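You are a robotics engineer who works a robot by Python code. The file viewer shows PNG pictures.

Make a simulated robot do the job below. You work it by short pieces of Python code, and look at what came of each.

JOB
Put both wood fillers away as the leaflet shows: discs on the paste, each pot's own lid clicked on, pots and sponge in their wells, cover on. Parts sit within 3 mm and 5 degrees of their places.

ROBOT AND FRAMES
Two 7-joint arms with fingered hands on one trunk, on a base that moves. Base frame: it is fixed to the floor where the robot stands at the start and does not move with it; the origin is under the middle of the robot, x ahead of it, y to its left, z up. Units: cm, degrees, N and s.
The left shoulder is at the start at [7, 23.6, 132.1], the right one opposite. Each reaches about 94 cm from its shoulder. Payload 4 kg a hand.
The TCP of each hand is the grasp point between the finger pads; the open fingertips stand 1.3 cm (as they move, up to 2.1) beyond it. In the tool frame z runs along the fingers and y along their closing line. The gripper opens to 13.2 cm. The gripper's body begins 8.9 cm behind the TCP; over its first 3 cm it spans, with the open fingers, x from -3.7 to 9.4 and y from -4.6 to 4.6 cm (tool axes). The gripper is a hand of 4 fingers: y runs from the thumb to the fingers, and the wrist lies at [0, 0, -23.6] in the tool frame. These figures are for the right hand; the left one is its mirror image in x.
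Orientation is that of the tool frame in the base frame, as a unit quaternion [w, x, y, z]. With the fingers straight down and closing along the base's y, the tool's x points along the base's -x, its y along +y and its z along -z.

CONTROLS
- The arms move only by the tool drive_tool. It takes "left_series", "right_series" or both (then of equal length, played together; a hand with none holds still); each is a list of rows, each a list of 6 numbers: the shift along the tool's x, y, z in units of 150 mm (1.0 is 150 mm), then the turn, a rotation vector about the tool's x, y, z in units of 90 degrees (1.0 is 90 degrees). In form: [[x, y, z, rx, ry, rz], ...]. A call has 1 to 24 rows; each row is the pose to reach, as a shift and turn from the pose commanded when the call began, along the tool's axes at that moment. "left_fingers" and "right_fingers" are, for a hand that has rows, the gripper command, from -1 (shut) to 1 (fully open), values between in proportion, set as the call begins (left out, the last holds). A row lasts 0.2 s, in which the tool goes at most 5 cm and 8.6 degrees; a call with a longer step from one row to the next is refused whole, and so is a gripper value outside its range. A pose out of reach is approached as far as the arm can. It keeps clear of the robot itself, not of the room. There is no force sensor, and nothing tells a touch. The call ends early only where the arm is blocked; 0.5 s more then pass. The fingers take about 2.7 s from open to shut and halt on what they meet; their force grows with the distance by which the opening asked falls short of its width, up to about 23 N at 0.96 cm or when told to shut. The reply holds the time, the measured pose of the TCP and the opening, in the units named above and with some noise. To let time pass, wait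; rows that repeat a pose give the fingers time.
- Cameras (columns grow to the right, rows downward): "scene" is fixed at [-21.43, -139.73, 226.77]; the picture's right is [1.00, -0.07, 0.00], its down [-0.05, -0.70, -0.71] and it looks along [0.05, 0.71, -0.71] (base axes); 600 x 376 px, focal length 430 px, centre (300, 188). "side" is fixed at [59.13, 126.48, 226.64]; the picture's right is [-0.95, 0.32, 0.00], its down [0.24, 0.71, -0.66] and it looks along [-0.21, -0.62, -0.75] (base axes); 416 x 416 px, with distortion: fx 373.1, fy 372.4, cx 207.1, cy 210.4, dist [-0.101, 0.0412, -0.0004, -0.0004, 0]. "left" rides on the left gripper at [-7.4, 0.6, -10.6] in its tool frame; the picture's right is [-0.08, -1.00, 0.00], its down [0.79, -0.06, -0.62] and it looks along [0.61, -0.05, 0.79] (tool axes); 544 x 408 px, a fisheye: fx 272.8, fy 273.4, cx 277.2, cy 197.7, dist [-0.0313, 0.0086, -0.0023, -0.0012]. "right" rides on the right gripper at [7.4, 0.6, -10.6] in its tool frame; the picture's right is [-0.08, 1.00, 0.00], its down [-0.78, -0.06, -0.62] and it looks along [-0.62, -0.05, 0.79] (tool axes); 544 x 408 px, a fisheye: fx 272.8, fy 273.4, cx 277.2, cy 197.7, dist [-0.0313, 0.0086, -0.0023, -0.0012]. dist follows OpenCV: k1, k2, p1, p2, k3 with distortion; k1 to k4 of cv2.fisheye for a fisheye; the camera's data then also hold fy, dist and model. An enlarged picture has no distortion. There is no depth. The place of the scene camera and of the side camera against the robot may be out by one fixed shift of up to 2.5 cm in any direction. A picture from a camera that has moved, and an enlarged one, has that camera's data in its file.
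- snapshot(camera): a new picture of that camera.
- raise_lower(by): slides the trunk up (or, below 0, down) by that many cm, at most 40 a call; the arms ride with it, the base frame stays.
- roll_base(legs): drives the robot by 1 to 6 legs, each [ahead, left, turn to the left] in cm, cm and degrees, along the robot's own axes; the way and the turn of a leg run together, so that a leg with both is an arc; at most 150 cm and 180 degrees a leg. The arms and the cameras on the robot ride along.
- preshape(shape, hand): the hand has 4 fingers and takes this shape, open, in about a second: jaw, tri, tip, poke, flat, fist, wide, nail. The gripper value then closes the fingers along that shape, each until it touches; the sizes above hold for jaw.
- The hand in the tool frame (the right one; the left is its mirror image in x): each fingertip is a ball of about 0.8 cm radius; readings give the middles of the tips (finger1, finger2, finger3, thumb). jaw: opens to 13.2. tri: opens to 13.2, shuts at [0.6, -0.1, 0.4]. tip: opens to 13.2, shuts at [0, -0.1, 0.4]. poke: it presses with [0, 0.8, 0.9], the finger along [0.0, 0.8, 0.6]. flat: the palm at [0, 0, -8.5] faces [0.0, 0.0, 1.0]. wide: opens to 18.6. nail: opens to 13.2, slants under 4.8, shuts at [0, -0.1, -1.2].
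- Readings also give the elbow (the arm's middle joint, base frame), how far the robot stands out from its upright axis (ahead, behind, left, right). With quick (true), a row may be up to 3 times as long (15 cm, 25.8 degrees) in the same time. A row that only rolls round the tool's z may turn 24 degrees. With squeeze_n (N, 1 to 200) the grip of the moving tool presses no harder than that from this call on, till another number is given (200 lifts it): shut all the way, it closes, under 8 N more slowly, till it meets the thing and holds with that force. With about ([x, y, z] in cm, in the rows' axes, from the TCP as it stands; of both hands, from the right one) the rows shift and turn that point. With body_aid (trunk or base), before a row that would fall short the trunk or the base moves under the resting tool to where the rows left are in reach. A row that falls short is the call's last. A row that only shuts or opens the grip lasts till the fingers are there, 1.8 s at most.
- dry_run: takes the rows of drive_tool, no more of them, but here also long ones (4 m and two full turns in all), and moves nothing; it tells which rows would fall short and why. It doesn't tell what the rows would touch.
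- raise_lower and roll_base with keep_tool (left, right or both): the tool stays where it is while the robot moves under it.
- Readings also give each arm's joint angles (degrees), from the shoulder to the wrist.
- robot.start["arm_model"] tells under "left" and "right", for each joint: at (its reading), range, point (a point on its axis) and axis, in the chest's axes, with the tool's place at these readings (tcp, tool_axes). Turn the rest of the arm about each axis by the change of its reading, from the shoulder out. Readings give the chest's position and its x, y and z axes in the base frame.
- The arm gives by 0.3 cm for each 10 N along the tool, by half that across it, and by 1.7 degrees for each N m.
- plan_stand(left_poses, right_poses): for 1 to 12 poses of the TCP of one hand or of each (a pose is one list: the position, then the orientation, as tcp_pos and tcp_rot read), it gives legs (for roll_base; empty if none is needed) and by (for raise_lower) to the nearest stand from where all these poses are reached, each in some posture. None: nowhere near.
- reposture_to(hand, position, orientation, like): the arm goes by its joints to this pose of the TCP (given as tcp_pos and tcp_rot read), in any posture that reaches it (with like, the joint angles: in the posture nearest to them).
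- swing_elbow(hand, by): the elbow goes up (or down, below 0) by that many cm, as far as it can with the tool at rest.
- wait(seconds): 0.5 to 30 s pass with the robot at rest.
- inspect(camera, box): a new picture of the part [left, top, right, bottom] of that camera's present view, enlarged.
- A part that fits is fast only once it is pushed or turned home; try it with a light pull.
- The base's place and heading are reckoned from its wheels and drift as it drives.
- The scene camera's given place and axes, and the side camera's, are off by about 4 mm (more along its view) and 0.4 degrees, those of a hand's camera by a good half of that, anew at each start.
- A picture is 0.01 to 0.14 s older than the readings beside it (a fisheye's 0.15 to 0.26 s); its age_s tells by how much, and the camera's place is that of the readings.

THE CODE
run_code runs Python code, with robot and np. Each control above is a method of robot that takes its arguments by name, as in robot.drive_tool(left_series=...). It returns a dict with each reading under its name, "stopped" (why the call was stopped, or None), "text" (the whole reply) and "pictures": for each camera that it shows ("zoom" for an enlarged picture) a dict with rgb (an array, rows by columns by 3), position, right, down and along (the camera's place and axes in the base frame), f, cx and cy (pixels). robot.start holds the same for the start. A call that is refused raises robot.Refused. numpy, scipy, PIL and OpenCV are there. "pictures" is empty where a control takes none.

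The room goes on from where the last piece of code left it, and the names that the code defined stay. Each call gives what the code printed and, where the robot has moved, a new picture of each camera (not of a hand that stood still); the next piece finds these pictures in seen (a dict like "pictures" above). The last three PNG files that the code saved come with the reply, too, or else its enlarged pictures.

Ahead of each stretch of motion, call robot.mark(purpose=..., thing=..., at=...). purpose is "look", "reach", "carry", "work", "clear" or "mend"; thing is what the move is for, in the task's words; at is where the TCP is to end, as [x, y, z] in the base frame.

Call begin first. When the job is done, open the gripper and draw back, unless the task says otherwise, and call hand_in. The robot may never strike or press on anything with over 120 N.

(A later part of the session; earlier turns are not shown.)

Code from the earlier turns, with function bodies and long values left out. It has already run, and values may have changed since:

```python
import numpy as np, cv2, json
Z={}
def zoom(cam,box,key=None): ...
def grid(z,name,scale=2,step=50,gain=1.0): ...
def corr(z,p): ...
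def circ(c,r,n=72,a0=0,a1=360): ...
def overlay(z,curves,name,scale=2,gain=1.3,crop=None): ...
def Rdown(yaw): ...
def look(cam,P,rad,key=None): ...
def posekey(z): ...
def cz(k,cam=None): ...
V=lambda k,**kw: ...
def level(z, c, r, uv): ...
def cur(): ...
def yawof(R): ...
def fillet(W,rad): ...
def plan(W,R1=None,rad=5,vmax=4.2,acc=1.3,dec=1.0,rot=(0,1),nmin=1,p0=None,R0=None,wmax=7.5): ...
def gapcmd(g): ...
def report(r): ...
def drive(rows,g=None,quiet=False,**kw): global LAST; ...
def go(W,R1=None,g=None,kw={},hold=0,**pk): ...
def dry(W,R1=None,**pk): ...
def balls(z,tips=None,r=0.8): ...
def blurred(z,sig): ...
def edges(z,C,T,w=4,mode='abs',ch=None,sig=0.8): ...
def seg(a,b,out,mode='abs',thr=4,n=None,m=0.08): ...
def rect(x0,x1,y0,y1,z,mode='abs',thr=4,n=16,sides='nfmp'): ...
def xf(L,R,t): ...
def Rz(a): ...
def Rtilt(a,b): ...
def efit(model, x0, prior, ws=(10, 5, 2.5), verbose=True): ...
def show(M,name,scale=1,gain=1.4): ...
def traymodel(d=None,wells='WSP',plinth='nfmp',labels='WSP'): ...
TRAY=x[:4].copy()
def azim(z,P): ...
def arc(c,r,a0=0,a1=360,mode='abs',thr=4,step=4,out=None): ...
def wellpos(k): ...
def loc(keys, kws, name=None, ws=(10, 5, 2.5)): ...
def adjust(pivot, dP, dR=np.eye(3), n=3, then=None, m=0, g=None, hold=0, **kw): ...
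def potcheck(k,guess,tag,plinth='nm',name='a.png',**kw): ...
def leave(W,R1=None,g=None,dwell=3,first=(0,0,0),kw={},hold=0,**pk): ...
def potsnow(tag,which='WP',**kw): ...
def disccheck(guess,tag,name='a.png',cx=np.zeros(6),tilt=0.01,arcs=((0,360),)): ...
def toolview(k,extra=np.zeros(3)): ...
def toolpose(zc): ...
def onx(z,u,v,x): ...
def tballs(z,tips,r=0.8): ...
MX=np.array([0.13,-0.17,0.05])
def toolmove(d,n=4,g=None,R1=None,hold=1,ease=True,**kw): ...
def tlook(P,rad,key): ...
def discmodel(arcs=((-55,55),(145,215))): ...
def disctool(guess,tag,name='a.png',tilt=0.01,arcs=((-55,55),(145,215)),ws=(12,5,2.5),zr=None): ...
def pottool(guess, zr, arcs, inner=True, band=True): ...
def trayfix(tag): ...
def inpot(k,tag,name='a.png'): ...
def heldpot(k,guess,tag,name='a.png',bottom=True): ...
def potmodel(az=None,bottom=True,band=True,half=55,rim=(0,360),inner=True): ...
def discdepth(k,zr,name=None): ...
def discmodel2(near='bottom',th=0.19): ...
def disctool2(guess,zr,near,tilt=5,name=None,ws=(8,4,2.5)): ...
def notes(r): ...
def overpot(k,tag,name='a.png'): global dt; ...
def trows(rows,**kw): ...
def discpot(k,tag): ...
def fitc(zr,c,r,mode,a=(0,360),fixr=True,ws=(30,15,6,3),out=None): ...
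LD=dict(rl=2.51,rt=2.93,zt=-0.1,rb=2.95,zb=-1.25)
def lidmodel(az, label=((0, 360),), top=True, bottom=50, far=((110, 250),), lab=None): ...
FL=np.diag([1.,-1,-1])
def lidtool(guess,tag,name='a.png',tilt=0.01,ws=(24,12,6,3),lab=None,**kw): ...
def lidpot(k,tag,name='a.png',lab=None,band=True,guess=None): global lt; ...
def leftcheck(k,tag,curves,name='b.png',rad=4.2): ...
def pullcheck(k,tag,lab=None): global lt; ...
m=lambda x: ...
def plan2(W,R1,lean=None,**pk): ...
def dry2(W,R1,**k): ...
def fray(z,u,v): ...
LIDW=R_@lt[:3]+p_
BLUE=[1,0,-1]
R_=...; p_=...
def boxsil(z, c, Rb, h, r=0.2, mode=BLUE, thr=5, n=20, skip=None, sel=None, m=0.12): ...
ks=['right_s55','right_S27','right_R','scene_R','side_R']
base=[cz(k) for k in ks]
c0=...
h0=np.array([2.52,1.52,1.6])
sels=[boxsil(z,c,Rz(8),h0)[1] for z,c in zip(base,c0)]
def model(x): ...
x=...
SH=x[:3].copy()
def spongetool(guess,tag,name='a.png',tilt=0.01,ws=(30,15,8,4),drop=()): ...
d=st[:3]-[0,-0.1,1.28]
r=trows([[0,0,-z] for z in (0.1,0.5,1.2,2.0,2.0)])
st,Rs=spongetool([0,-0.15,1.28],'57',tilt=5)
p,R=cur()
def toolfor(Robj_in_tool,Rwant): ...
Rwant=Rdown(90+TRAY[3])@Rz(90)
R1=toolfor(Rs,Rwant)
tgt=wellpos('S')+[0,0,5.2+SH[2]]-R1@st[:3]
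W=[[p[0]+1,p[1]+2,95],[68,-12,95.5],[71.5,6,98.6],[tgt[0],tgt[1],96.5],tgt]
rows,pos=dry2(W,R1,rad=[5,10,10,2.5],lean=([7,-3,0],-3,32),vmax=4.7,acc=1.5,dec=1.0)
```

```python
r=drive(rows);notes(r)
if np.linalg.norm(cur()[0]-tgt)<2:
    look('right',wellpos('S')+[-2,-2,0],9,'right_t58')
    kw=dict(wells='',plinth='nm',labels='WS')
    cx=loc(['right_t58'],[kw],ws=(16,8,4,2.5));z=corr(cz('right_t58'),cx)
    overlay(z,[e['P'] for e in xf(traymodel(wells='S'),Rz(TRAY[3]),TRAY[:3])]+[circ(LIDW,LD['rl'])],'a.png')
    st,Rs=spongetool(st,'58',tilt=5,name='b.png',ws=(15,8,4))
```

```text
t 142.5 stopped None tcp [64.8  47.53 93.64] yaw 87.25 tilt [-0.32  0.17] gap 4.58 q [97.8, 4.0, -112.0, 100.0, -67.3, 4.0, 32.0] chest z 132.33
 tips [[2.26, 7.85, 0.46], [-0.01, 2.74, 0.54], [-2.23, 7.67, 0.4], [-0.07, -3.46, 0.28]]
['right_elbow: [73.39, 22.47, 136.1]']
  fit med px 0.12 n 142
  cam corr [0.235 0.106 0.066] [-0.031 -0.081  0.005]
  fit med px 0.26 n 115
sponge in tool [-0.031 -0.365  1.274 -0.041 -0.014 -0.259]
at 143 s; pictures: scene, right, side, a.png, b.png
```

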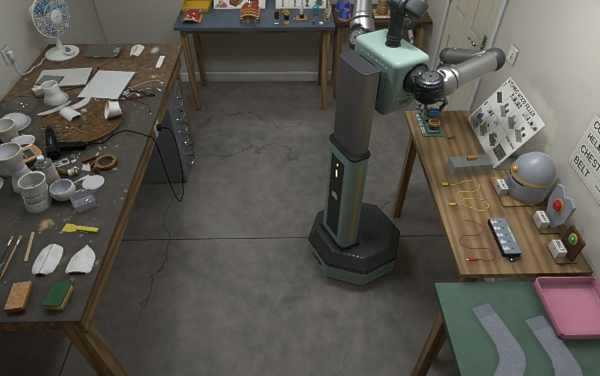

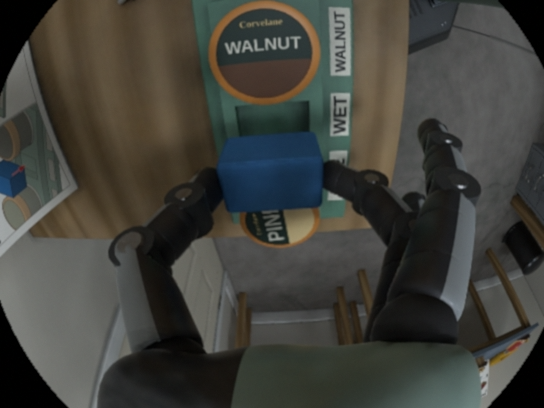

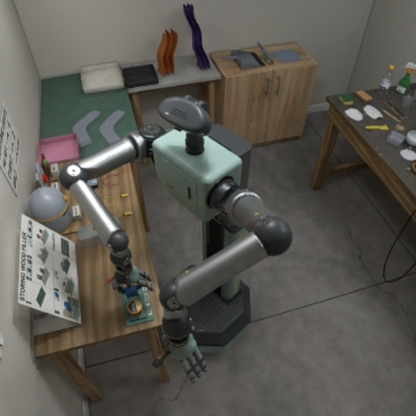

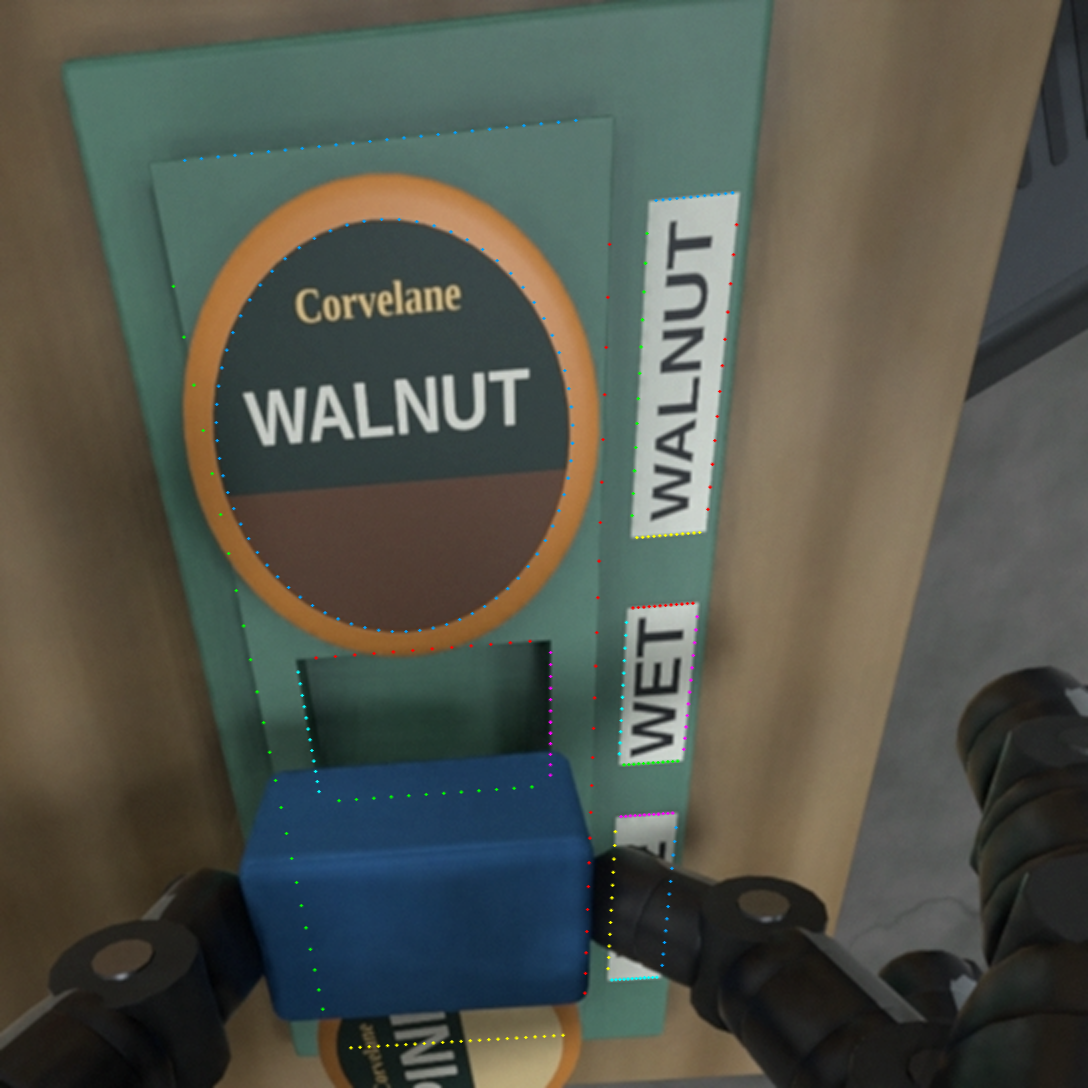

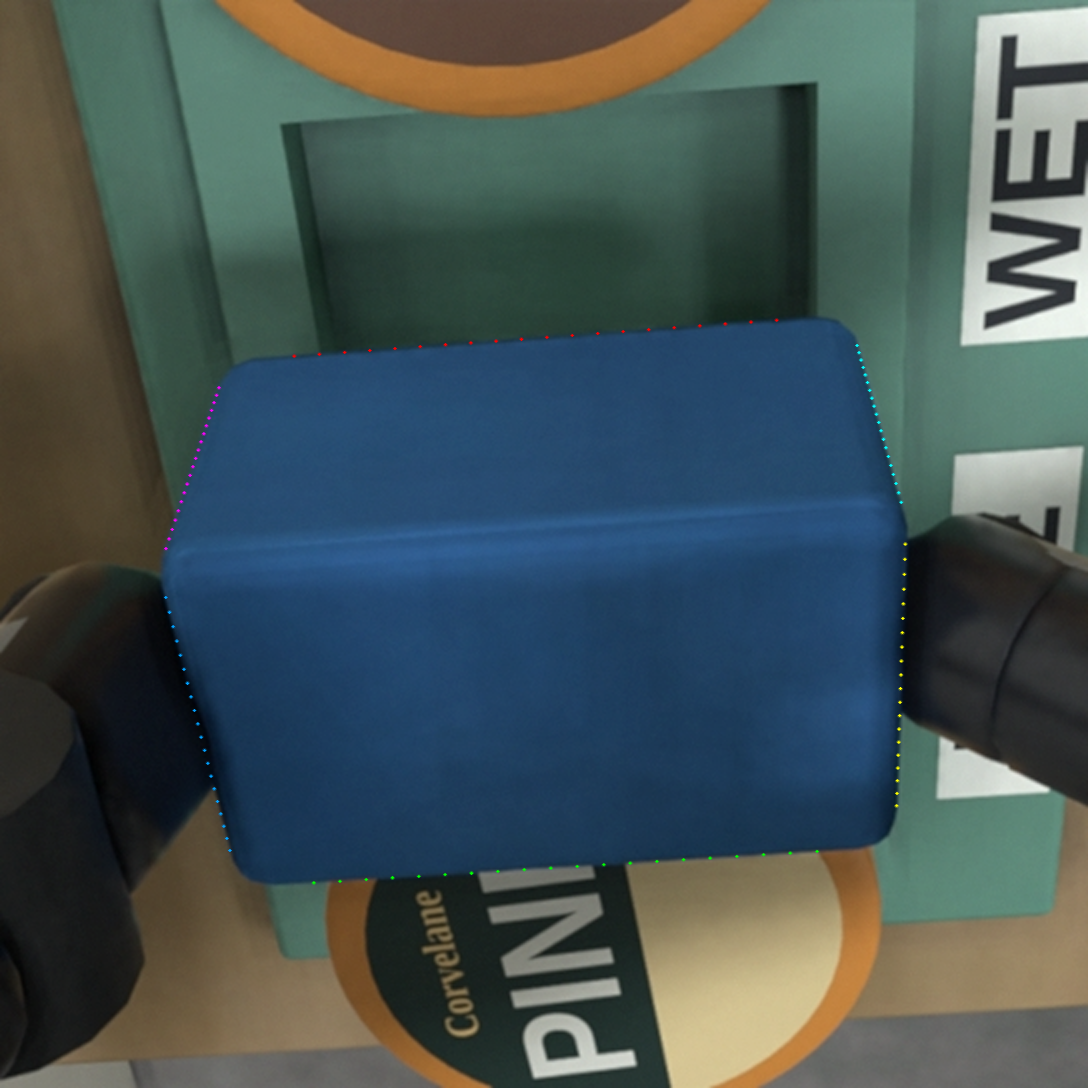

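```python
def spongeoff(tag,first=False,name='a.png'):
    global st,Rs
    if not first:
        look('right',wellpos('S')+[-2,-2,0],8,'right_t'+tag)
        st,Rs=spongetool(st,tag,tilt=5,name=None,ws=(12,6,4))
    cx=loc(['right_t'+tag],[dict(wells='',plinth='nm',labels='WS')],ws=(16,8,4,2.5));z=corr(cz('right_t'+tag),cx)
    p_,R_=toolpose(z);Rb=R_@Rs;foot=p_+R_@st[:3]+Rb[:,2]*SH[2]
    yaw=(np.degrees(np.arctan2(Rb[1,0],Rb[0,0]))-TRAY[3]+90)%180-90;tl=np.degrees(-Rb[:2,2])
    print('foot-well',foot-wellpos('S'),'yaw',yaw,'top leans',tl)
    zs=corr(cz('right_s'+tag),cx)
    show([(z,xf(traymodel(wells='S'),Rz(TRAY[3]),TRAY[:3])),(zs,xf(traymodel(wells='S'),Rz(TRAY[3]),TRAY[:3])+boxsil(zs,p_+R_@st[:3],Rb,SH)[0])],name)
    return foot,yaw,tl
foot,yaw,tl=spongeoff('58',True)
d=wellpos('S')+[0,0,0.35]-foot
p,R=cur();r=go([p+[d[0],d[1],-1.5],p+d],Rz(-yaw)@Rtilt(*(-tl))@R,rad=1,vmax=1.6,acc=0.8,dec=0.35,hold=2)
foot,yaw,tl=spongeoff('59')
```

```text
fit med px 0.12 n 142
  cam corr [0.235 0.106 0.066] [-0.031 -0.081  0.005]
foot-well [ 0.055 -0.082  4.996] yaw 0.09122228842318236 top leans [-0.065 -0.123]
t 144.4 stopped None tcp [64.94 47.7  89.13] yaw 87.25 tilt [-0.324  0.008] gap 4.58 q [93.0, 2.5, -115.2, 95.7, -64.5, 0.5, 29.4] chest z 132.33
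 tips [[2.26, 7.85, 0.46], [-0.01, 2.74, 0.54], [-2.23, 7.67, 0.4], [-0.07, -3.46, 0.28]]
  fit med px 0.24 n 101
sponge in tool [-0.027 -0.365  1.274  0.006  0.3   -0.226]
  fit med px 0.12 n 129
  cam corr [ 0.259 -0.125  0.021] [ 0.048 -0.045 -0.001]
foot-well [ 0.248 -0.063  0.428] yaw 0.02509930469318533 top leans [-0.052  0.217]
at 144 s; pictures: scene, right, side, a.png
```

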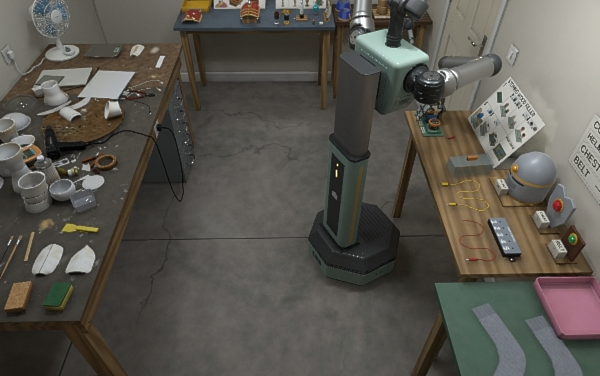

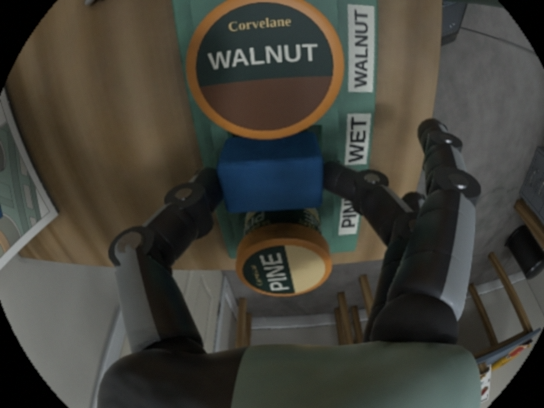

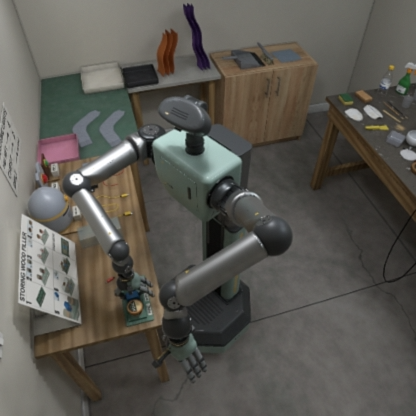

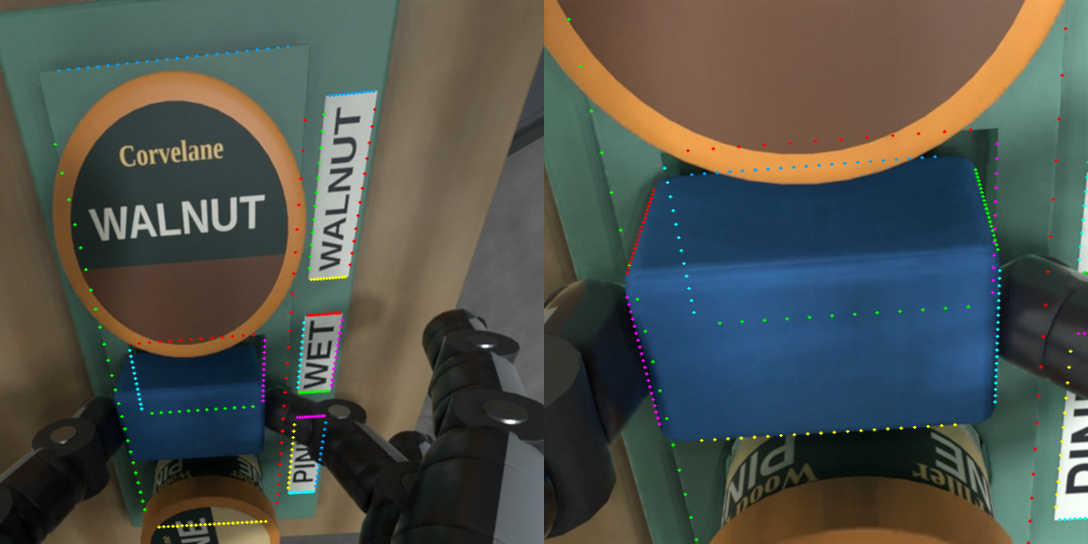

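```python
r=adjust(foot,[-0.22,0.05,-0.15],n=2,then=[0,0,-0.7],m=2,hold=1)
foot,yaw,tl=spongeoff('60')
d=wellpos('S')-foot
if d[2]>0.25:
    d=np.r_[d[:2]*0.7,d[2]-1.18]
    r=adjust(foot,d,n=2,hold=2)
    foot,yaw,tl=spongeoff('61')
```

```text
t 145.5 stopped None tcp [64.82 47.85 88.31] yaw 87.25 tilt [-0.162  0.004] gap 4.58 q [92.1, 2.1, -115.7, 95.1, -64.0, -0.2, 29.3] chest z 132.33
 tips [[2.26, 7.85, 0.46], [-0.01, 2.74, 0.54], [-2.23, 7.67, 0.4], [-0.07, -3.46, 0.28]]
  fit med px 0.24 n 93
sponge in tool [-0.027 -0.365  1.275  0.009  0.24  -0.242]
  fit med px 0.14 n 127
  cam corr [ 0.085 -0.113  0.257] [ 0.007 -0.053  0.047]
foot-well [-0.005 -0.029 -0.158] yaw 0.04375104935991203 top leans [-0.042  0.162]
at 146 s; pictures: scene, right, side, a.png
```

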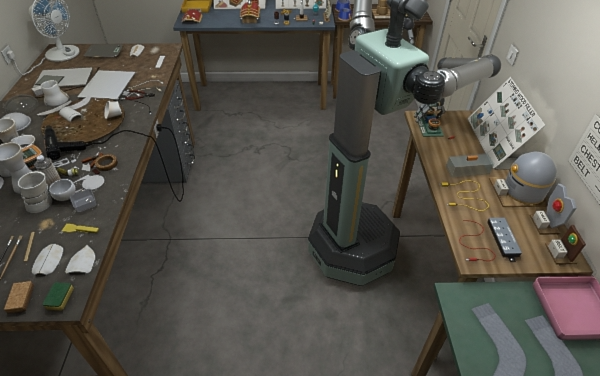

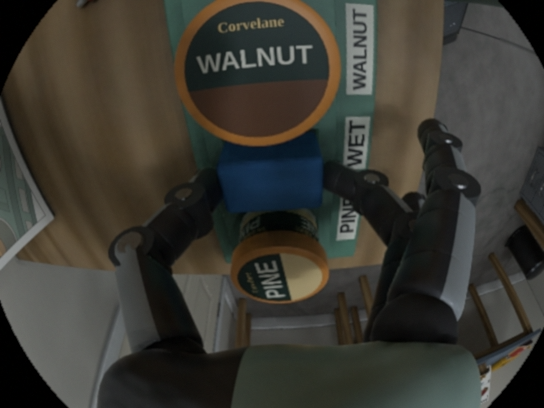

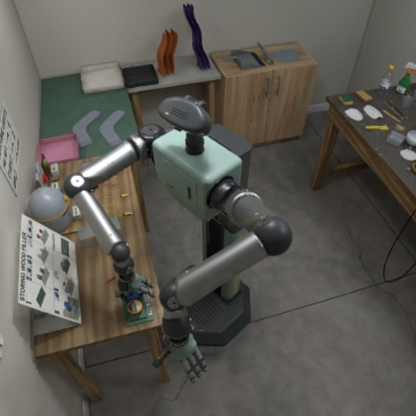

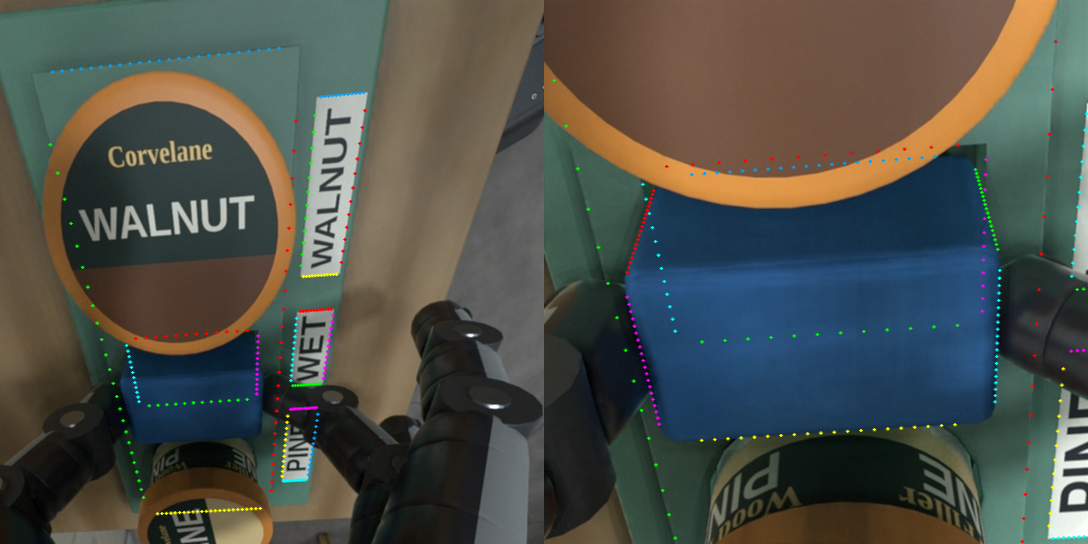

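```python
r=adjust(foot,[0,0.02,-0.92],n=3,hold=2)
foot,yaw,tl=spongeoff('61')
```

```text
t 146.6 stopped None tcp [64.64 47.98 87.55] yaw 87.25 tilt [-0.158  0.166] gap 4.58 q [91.2, 1.7, -116.2, 94.4, -63.6, -0.8, 29.0] chest z 132.33
 tips [[2.26, 7.85, 0.46], [-0.01, 2.74, 0.54], [-2.23, 7.67, 0.4], [-0.07, -3.46, 0.28]]
  fit med px 0.24 n 80
sponge in tool [-0.027 -0.378  1.225  0.073  0.131 -0.5  ]
  fit med px 0.12 n 114
  cam corr [ 0.208 -0.118 -0.03 ] [ 0.023 -0.027 -0.02 ]
foot-well [-0.04   0.056 -1.084] yaw -0.06320279962631048 top leans [-0.331  0.068]
at 147 s; pictures: scene, right, side, a.png
```

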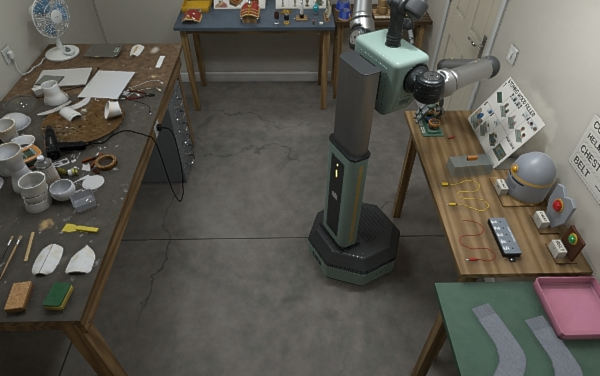

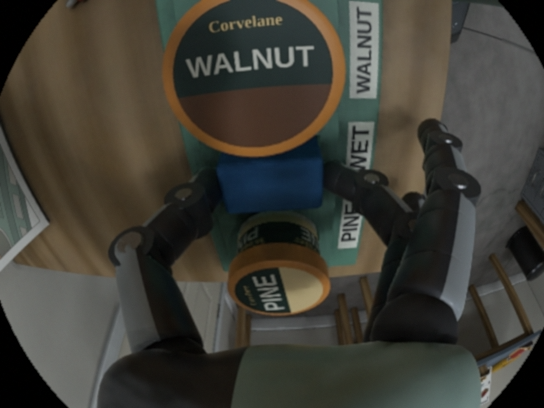

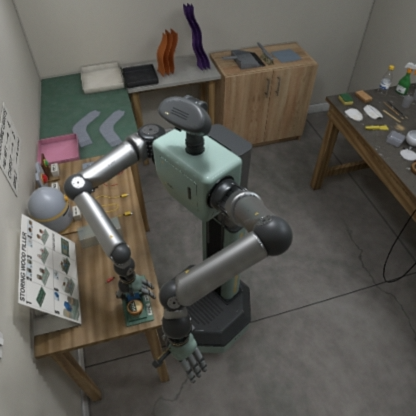

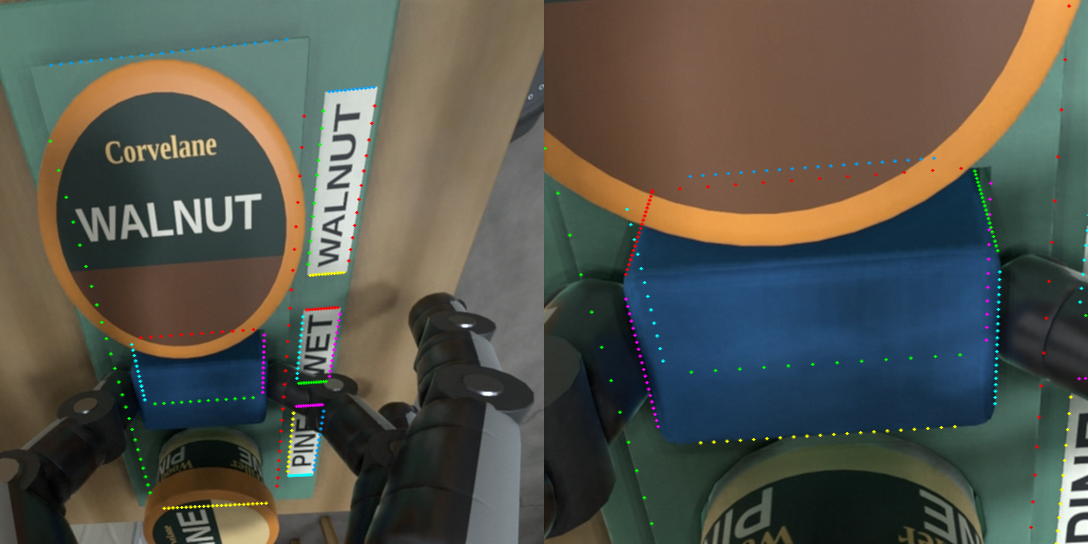

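```python
robot.mark(purpose='clear',thing='sponge',at=[64.7,48.0,95])
r=drive(np.zeros((1,6)),g=6.2)
p,R=cur();R1=Rdown(3.1);tgt=np.array([73.1,9.7,96.5])
W=[[p[0],p[1],96],tgt]
rows,pos=dry2(W,R1,rad=[4],rot=(0.2,1),vmax=3.6,acc=1.0,dec=0.8,wmax=8.2);print(pos.round(1)[:7],np.degrees(rows[:7,5]*np.pi/2))
robot.mark(purpose='reach',thing='cover',at=[73.1,9.7,92.3])
r=drive(rows);notes(r)
LAST=r=robot.preshape(shape='jaw',hand='right');report(r)
look('right',[73.2,9.7,92],4.5,'right_H62');look('right',[71,9.7,88],11,'right_C62');grid(Z['right_C62'],'a.png',2,gain=1.4)
```

```text
t 148.3 stopped None tcp [64.69 48.01 87.54] yaw 87.25 tilt [-0.162  0.004] gap 6.25 q [91.1, 1.7, -116.2, 94.3, -63.6, -0.8, 28.9] chest z 132.33
 tips [[2.42, 10.24, -1.17], [0.01, 3.9, 0.5], [-2.26, 10.2, -1.09], [-0.02, -4.11, 0.38]]
17 every row is in reach
[[64.7 48.  88.1]
 [64.7 48.  89.6]
 [64.7 48.  92.1]
 [64.9 46.9 95.2]
 [65.7 43.6 96.1]
 [66.4 40.1 96.1]
 [67.2 36.7 96.1]] [ 0.     0.     0.     0.512  3.639  9.611 17.324]
t 152.8 stopped None tcp [73.15  9.65 96.22] yaw 3.09 tilt [-0.115 -0.003] gap 6.26 q [104.5, 74.6, -117.0, 131.4, -77.6, -5.6, 76.2] chest z 132.38
 tips [[2.42, 10.24, -1.17], [0.01, 3.9, 0.5], [-2.26, 10.2, -1.09], [-0.02, -4.11, 0.38]]
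['right_elbow: [66.2, -16.94, 134.09]']
t 153.7 stopped None tcp [73.15  9.66 96.22] yaw 3.09 tilt [-0.115 -0.003] gap 13.17 q [104.5, 74.6, -117.0, 131.4, -77.6, -5.6, 76.2] chest z 132.38
 tips [[2.27, 7.39, 0.57], [-0.01, 7.23, 0.58], [-2.31, 7.57, 0.48], [0.02, -7.54, 0.37]]
at 154 s; pictures: scene, right, side, a.png
```

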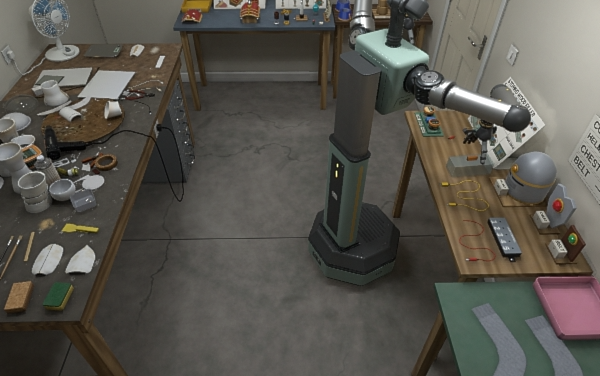

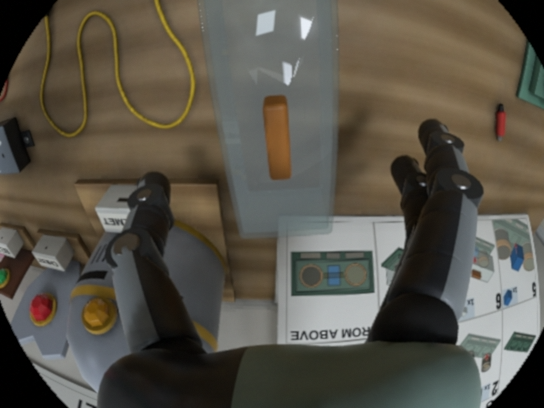

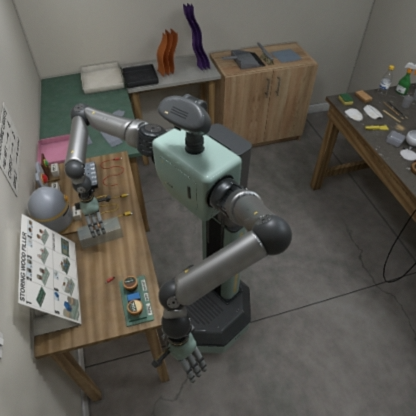

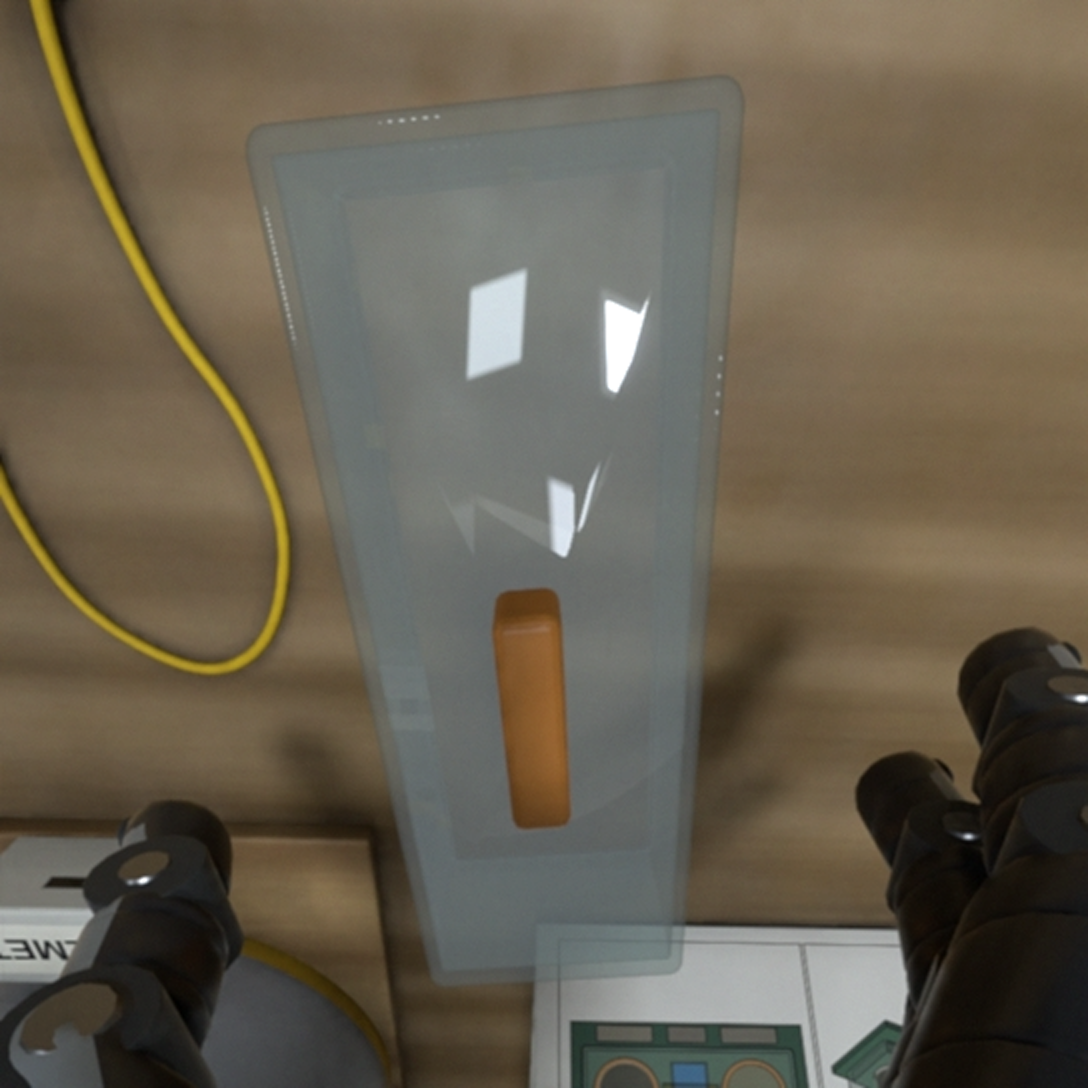

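```python
ks=['right_C62','right_M','side_M','scene_M','left_M'];base=[cz(k) for k in ks]
CH=np.array([9.8,3.97,3.36]);HH=np.array([2.5,0.7,1.05])
p_,R_=toolpose(base[0])
def coverparts(z,c,Rb,CH,HH,sel,hsel,n=30):
    # c: centre of the cover's top face, z up
    return boxsil(z,c-Rb[:,2]*CH[2],Rb,CH,r=0.2,mode=[1,0,-1],thr=2,n=n,sel=sel,m=0.06)[0]+boxsil(z,c+Rb[:,2]*HH[2],Rb,HH,r=0.2,mode=[-1,0,1],thr=6,n=12,sel=hsel,m=0.2)[0]
c0=np.array([73.2,9.65,90.65]);Rb=Rz(3.1)
sels=[boxsil(z,c0-[0,0,CH[2]],Rb,CH)[1] for z in base];hsels=[boxsil(z,c0+[0,0,HH[2]],Rb,HH)[1] for z in base]
def model(x): return [(z,coverparts(z,x[6:9]+x[10+3*i:13+3*i],Rz(x[9]+x[25+i]),x[:3],x[3:6],sels[i],hsels[i])) for i,z in enumerate(base)]
sg=np.r_[[.4,.4,.2],[.08]*12,[.4],[.1]*4]
x=efit(model,np.r_[CH,HH,c0,3.1,np.zeros(20)],lambda x:x[10:]/sg,ws=(16,8,4,2.5));print(x[:10],x[10:25].reshape(-1,3),x[25:])
show(model(x)[:3],'a.png');CH=x[:3].copy();HH=x[3:6].copy();cov=x[6:9]+x[10:13];covyaw=x[9]+x[25]
print('cover top in tool',R_.T@(cov-p_),covyaw-yawof(R_))
look('left',[65,48,87],10,'left_t62');cl=loc(['left_t62'],[dict(wells='',plinth='nfp')],ws=(14,8,4,2.5));zl=corr(cz('left_t62'),cl)
overlay(zl,[circ(wellpos('W')+[0,0,4.25],LD['rl']),circ(wellpos('P')+[0,0,4.25],LD['rl']),np.vstack([e['P'] for e in boxsil(zl,wellpos('S')+[0,0,-1.15+SH[2]],Rz(TRAY[3]),SH)[0]])],'b.png');
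```

```text
fit med px 0.20 n 1030
[ 9.824  3.989  3.466  2.474  0.672  1.057 73.176  9.568 90.793  3.135] [[-0.294 -0.025 -0.014]
 [-0.016 -0.044  0.019]
 [-0.01   0.03   0.049]
 [ 0.034  0.011 -0.046]
 [ 0.003  0.004 -0.02 ]] [-0.076  0.021 -0.006 -0.004 -0.006]
cover top in tool [0.376 0.01  5.412] -0.10553415210964223
  fit med px 0.07 n 205
  cam corr [-0.135 -0.031  0.094] [-0.01   0.03  -0.027]
at 154 s; pictures: a.png, b.png
```

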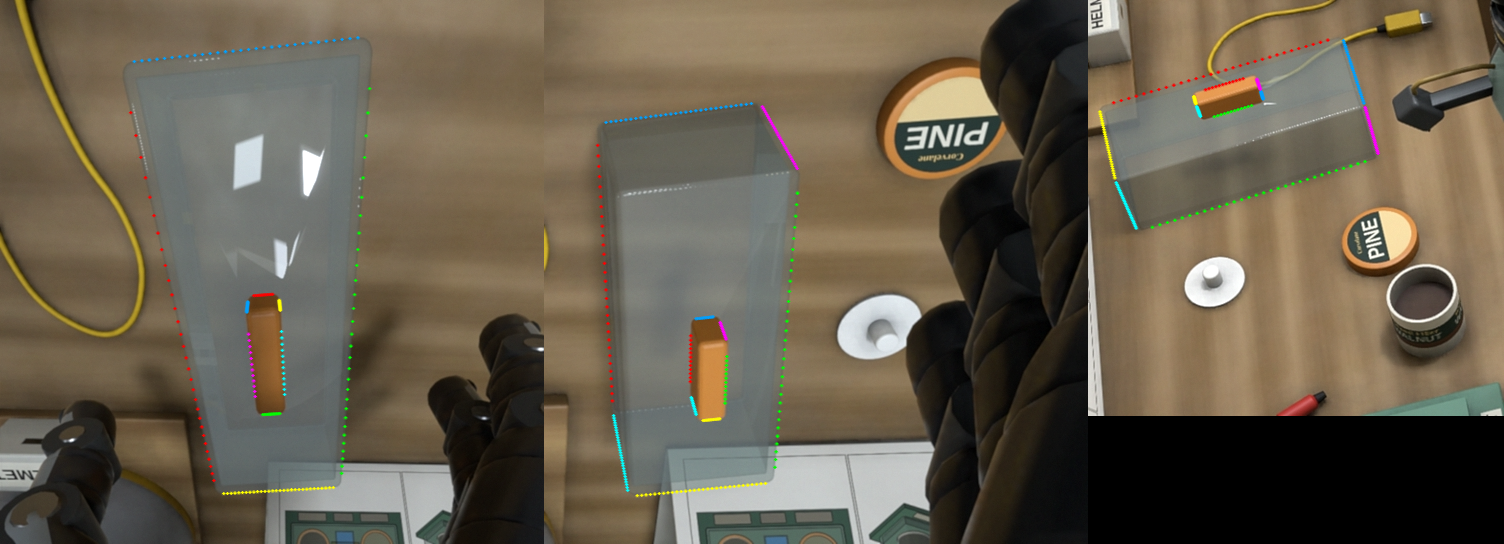

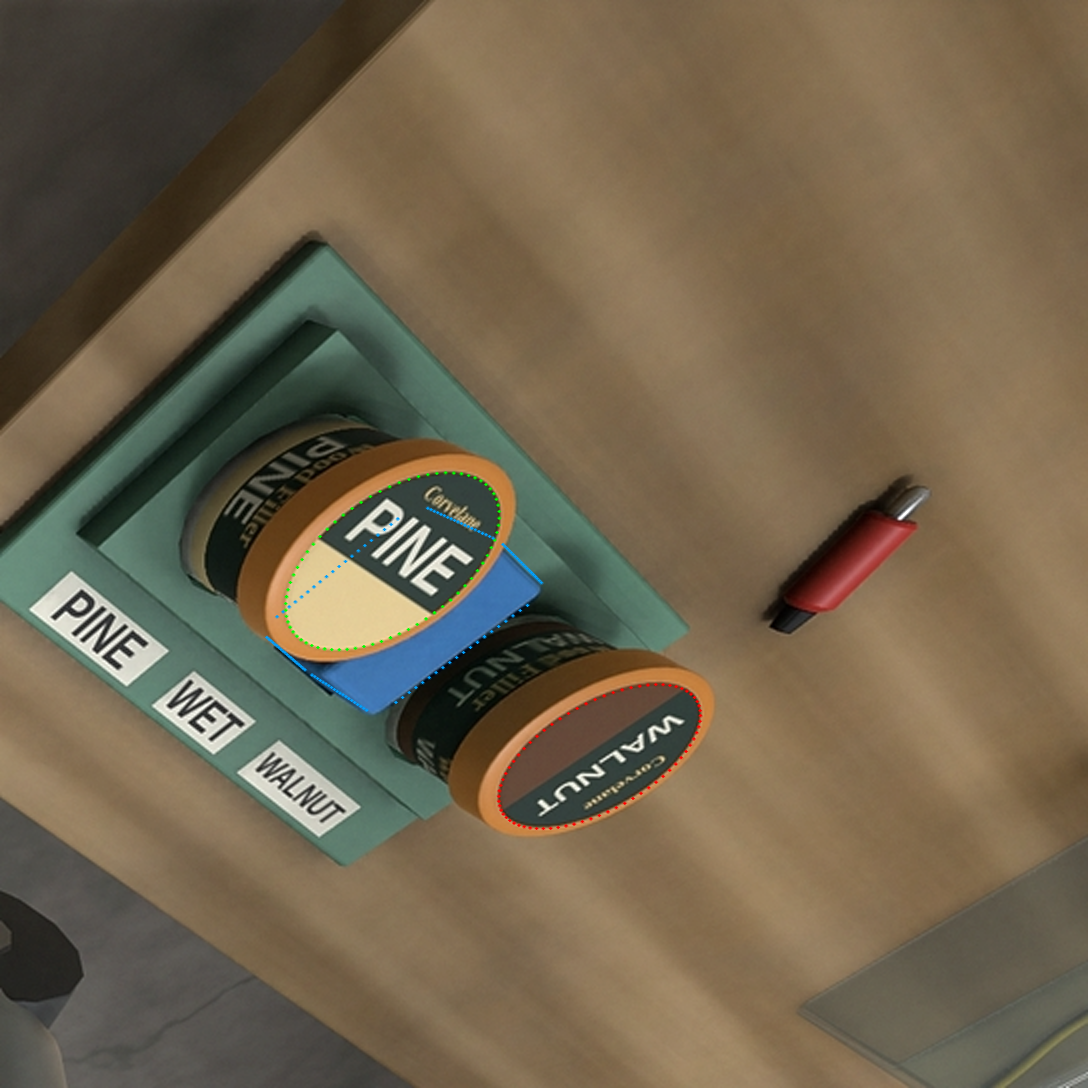

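```python
def covertool(guess,tag,name='a.png',tilt=0.01,ws=(16,8,4,2.5),handle=True):
    zoom('right',[170,0,385,262],'right_c'+tag);zr=toolview('right_c'+tag,MX)
    zh=tlook(np.array(guess[:3])-[0,0,1],3.2,'right_hd'+tag)
    Rb=lambda x:Rtilt(x[4],x[5])@Rz(x[3])@FL
    g=np.r_[guess,np.zeros(6-len(guess))]
    sel=boxsil(zr,g[:3]-Rb(g)[:,2]*CH[2],Rb(g),CH)[1];hs=boxsil(zr,g[:3]+Rb(g)[:,2]*HH[2],Rb(g),HH)[1]
    m=lambda x:[(zr,coverparts(zr,x[:3],Rb(x),CH,HH,sel,[],n=40))]+([(zh,coverparts(zh,x[:3],Rb(x),CH,HH,[],hs))] if handle else [])
    x=efit(m,g,lambda x:x[4:]/tilt,ws=ws);print('cover in tool',x)
    if name: show(m(x),name)
    return x,Rb(x)
d=np.array([0.376,0.01,5.412])-[0,-0.1,1.58]
r=toolmove(d,n=8,g=2.6,hold=2)
ct,Rc=covertool([0,-0.1,1.58],'63',tilt=0.5,ws=(24,12,6,3))
```

```text
t 156.2 stopped None tcp [72.64  9.78 92.45] yaw 3.09 tilt [-0.115 -0.003] gap 2.98 q [102.7, 72.7, -122.8, 129.6, -71.4, -9.9, 75.0] chest z 132.1
 tips [[2.33, 2.12, 0.52], [-0.08, 2.0, 0.47], [-2.39, 2.08, 0.48], [0.04, -2.58, 0.27]]
  fit med px 0.22 n 115
cover in tool [ 0.018 -0.126  1.657  0.043 -0.458 -0.144]
at 156 s; pictures: scene, right, side, a.png
```

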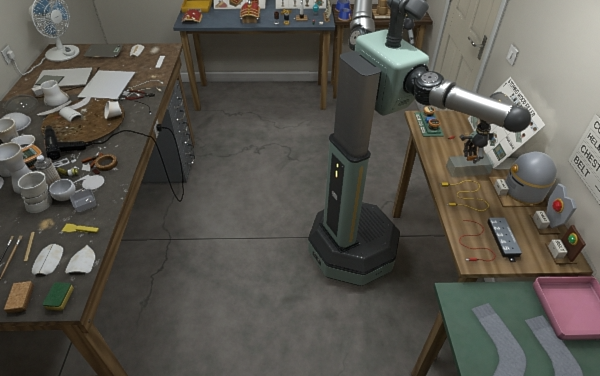

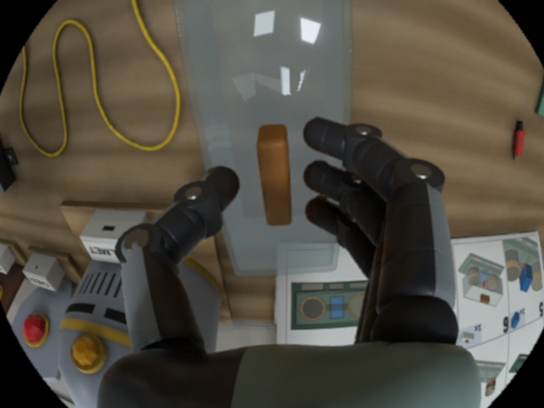

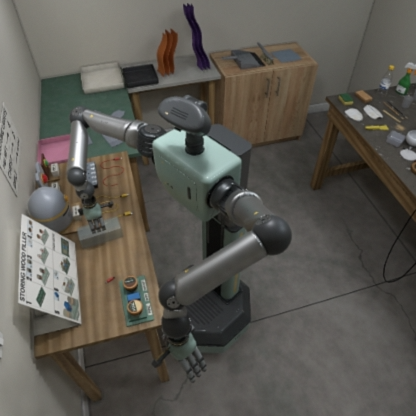

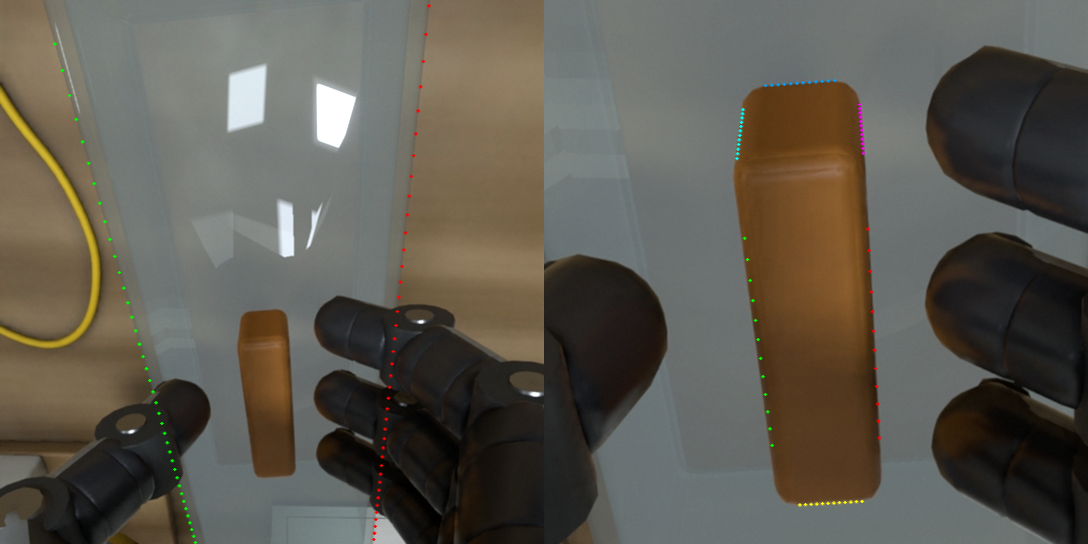

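```python
def covertool(guess,tag,name='a.png',tilt=0.01,ws=(12,6,4,2.5),handle=True):
    zoom('right',[175,0,380,110],'right_c'+tag);zr=toolview('right_c'+tag,MX)
    zoom('right',[200,170,365,290],'right_cf'+tag);zf=toolview('right_cf'+tag,MX)
    zh=tlook(np.array(guess[:3])-[0,0,1],3.2,'right_hd'+tag)
    Rb=lambda x:Rtilt(x[4],x[5])@Rz(x[3])@FL
    g=np.r_[guess,np.zeros(6-len(guess))]
    sel=boxsil(zr,g[:3]-Rb(g)[:,2]*CH[2],Rb(g),CH)[1];hs=boxsil(zr,g[:3]+Rb(g)[:,2]*HH[2],Rb(g),HH)[1]
    m=lambda x:[(z,coverparts(z,x[:3],Rb(x),CH,HH,sel,[],n=50)) for z in (zr,zf)]+([(zh,coverparts(zh,x[:3],Rb(x),CH,HH,[],hs))] if handle else [])
    x=efit(m,g,lambda x:x[4:]/tilt,ws=ws);print('cover in tool',x)
    if name: show(m(x),name)
    return x,Rb(x)
ct0,_=covertool(ct,'63',tilt=3,name=None)
r=trows([[0,0,0.06]]*6,g=0,squeeze_n=16)
robot.mark(purpose='carry',thing='cover',at=[65.2,47.9,93.2])
r=trows([[0,0,-z] for z in (0.1,0.5,1.2,1.8,2.0,2.0)])
ct,Rc=covertool(ct,'64',tilt=5,ws=(30,16,8,4,2.5))
```

```text
fit med px 0.17 n 179
cover in tool [-0.009 -0.15   1.685  0.17  -0.163  0.267]
t 158.4 stopped None tcp [72.66  9.68 92.3 ] yaw 3.09 tilt [-0.118  0.111] gap 0.87 q [102.6, 72.9, -122.9, 129.5, -71.2, -10.0, 74.8] chest z 132.1
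 tips [[2.23, 1.0, 0.52], [-0.01, 1.04, 0.49], [-2.34, 0.87, 0.51], [0.0, -1.7, 0.4]]
t 159.7 stopped None tcp [72.75  9.75 94.37] yaw 3.09 tilt [-0.229 -0.006] gap 0.84 q [104.8, 73.8, -121.1, 131.1, -74.4, -7.8, 76.0] chest z 132.1
 tips [[2.23, 1.0, 0.52], [-0.01, 1.04, 0.49], [-2.34, 0.87, 0.51], [0.0, -1.7, 0.4]]
  fit med px 0.22 n 181
cover in tool [-0.027 -0.39   1.608  0.746 -0.61  -1.319]
at 160 s; pictures: scene, right, side, a.png
```

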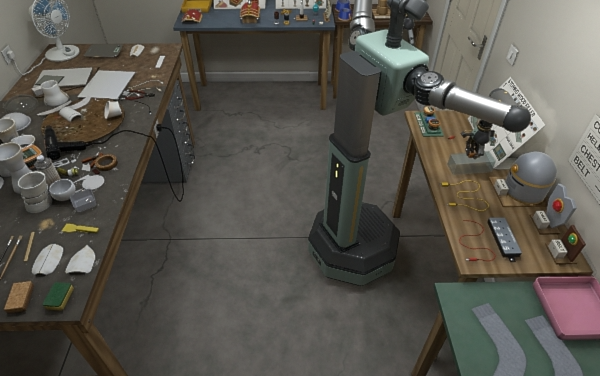

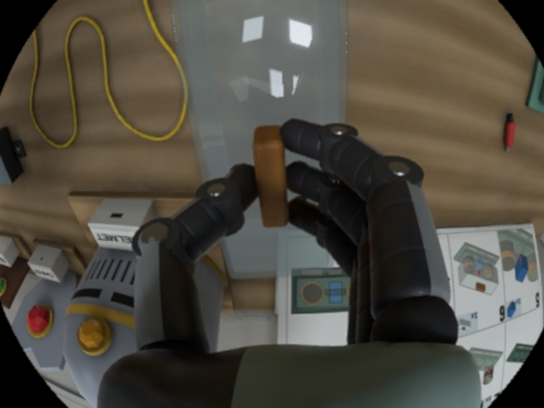

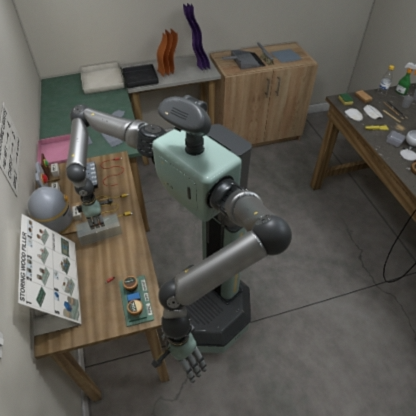

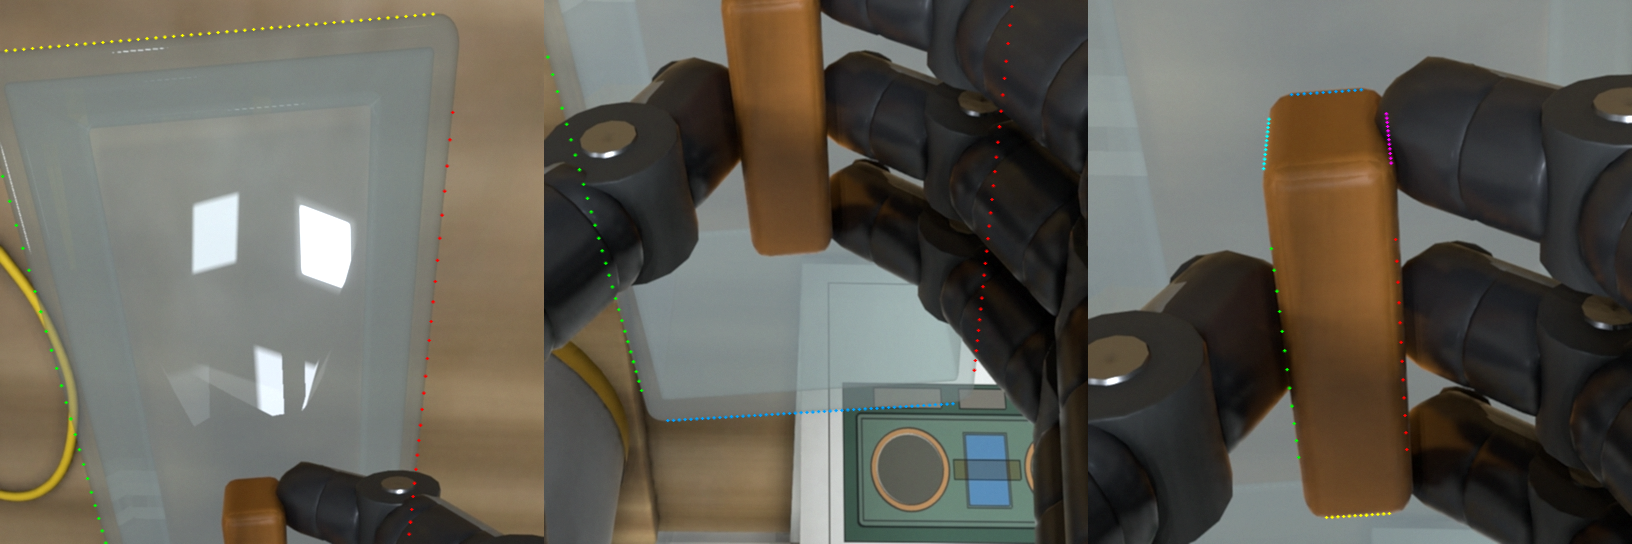

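```python
p,R=cur()
Rwant=Rz(TRAY[3]+90+180)   # cover axes in the base, z up
R1=Rwant@Rc.T;print(yawof(R1),np.degrees(R1[:2,2]))
top=np.r_[TRAY[:2],90.1+0.9+2*CH[2]];tgt=top-R1@ct[:3];print(tgt)
W=[[72.3,12,98.5],[70,26,100.8],[tgt[0],tgt[1],100.6],tgt]
rows,pos=dry2(W,R1,rad=[3,6,1],rot=(0.1,0.92),vmax=3.2,acc=0.8,dec=0.5,wmax=7.5);print(np.c_[pos,np.degrees(rows[:,5]*np.pi/2)].round(1))
```

```text
87.93157537098415 [-1.34  -0.562]
[64.956 47.873 99.548]
19 every row is in reach
[[ 72.7   9.9  94.7  -0. ]
 [ 72.6  10.5  95.7  -0. ]
 [ 72.4  11.6  97.2  -1.3]
 [ 72.   13.7  98.6  -4.8]
 [ 71.5  16.6  99.3 -10.5]
 [ 71.1  19.6  99.7 -17.3]
 [ 70.5  22.6 100.2 -24.1]
 [ 70.   25.5 100.5 -30.9]
 [ 69.4  28.5 100.7 -37.7]
 [ 68.7  31.5 100.7 -44.5]
 [ 68.   34.5 100.7 -51.3]
 [ 67.4  37.4 100.7 -58.1]
 [ 66.7  40.3 100.7 -65. ]
 [ 66.1  42.8 100.6 -71.8]
 [ 65.7  44.8 100.6 -78.1]
 [ 65.3  46.4 100.6 -82.4]
 [ 65.   47.5 100.4 -84.6]
 [ 65.   47.9  99.8 -84.8]
 [ 65.   47.9  99.5 -84.8]]
at 160 s; pictures: scene, side
```

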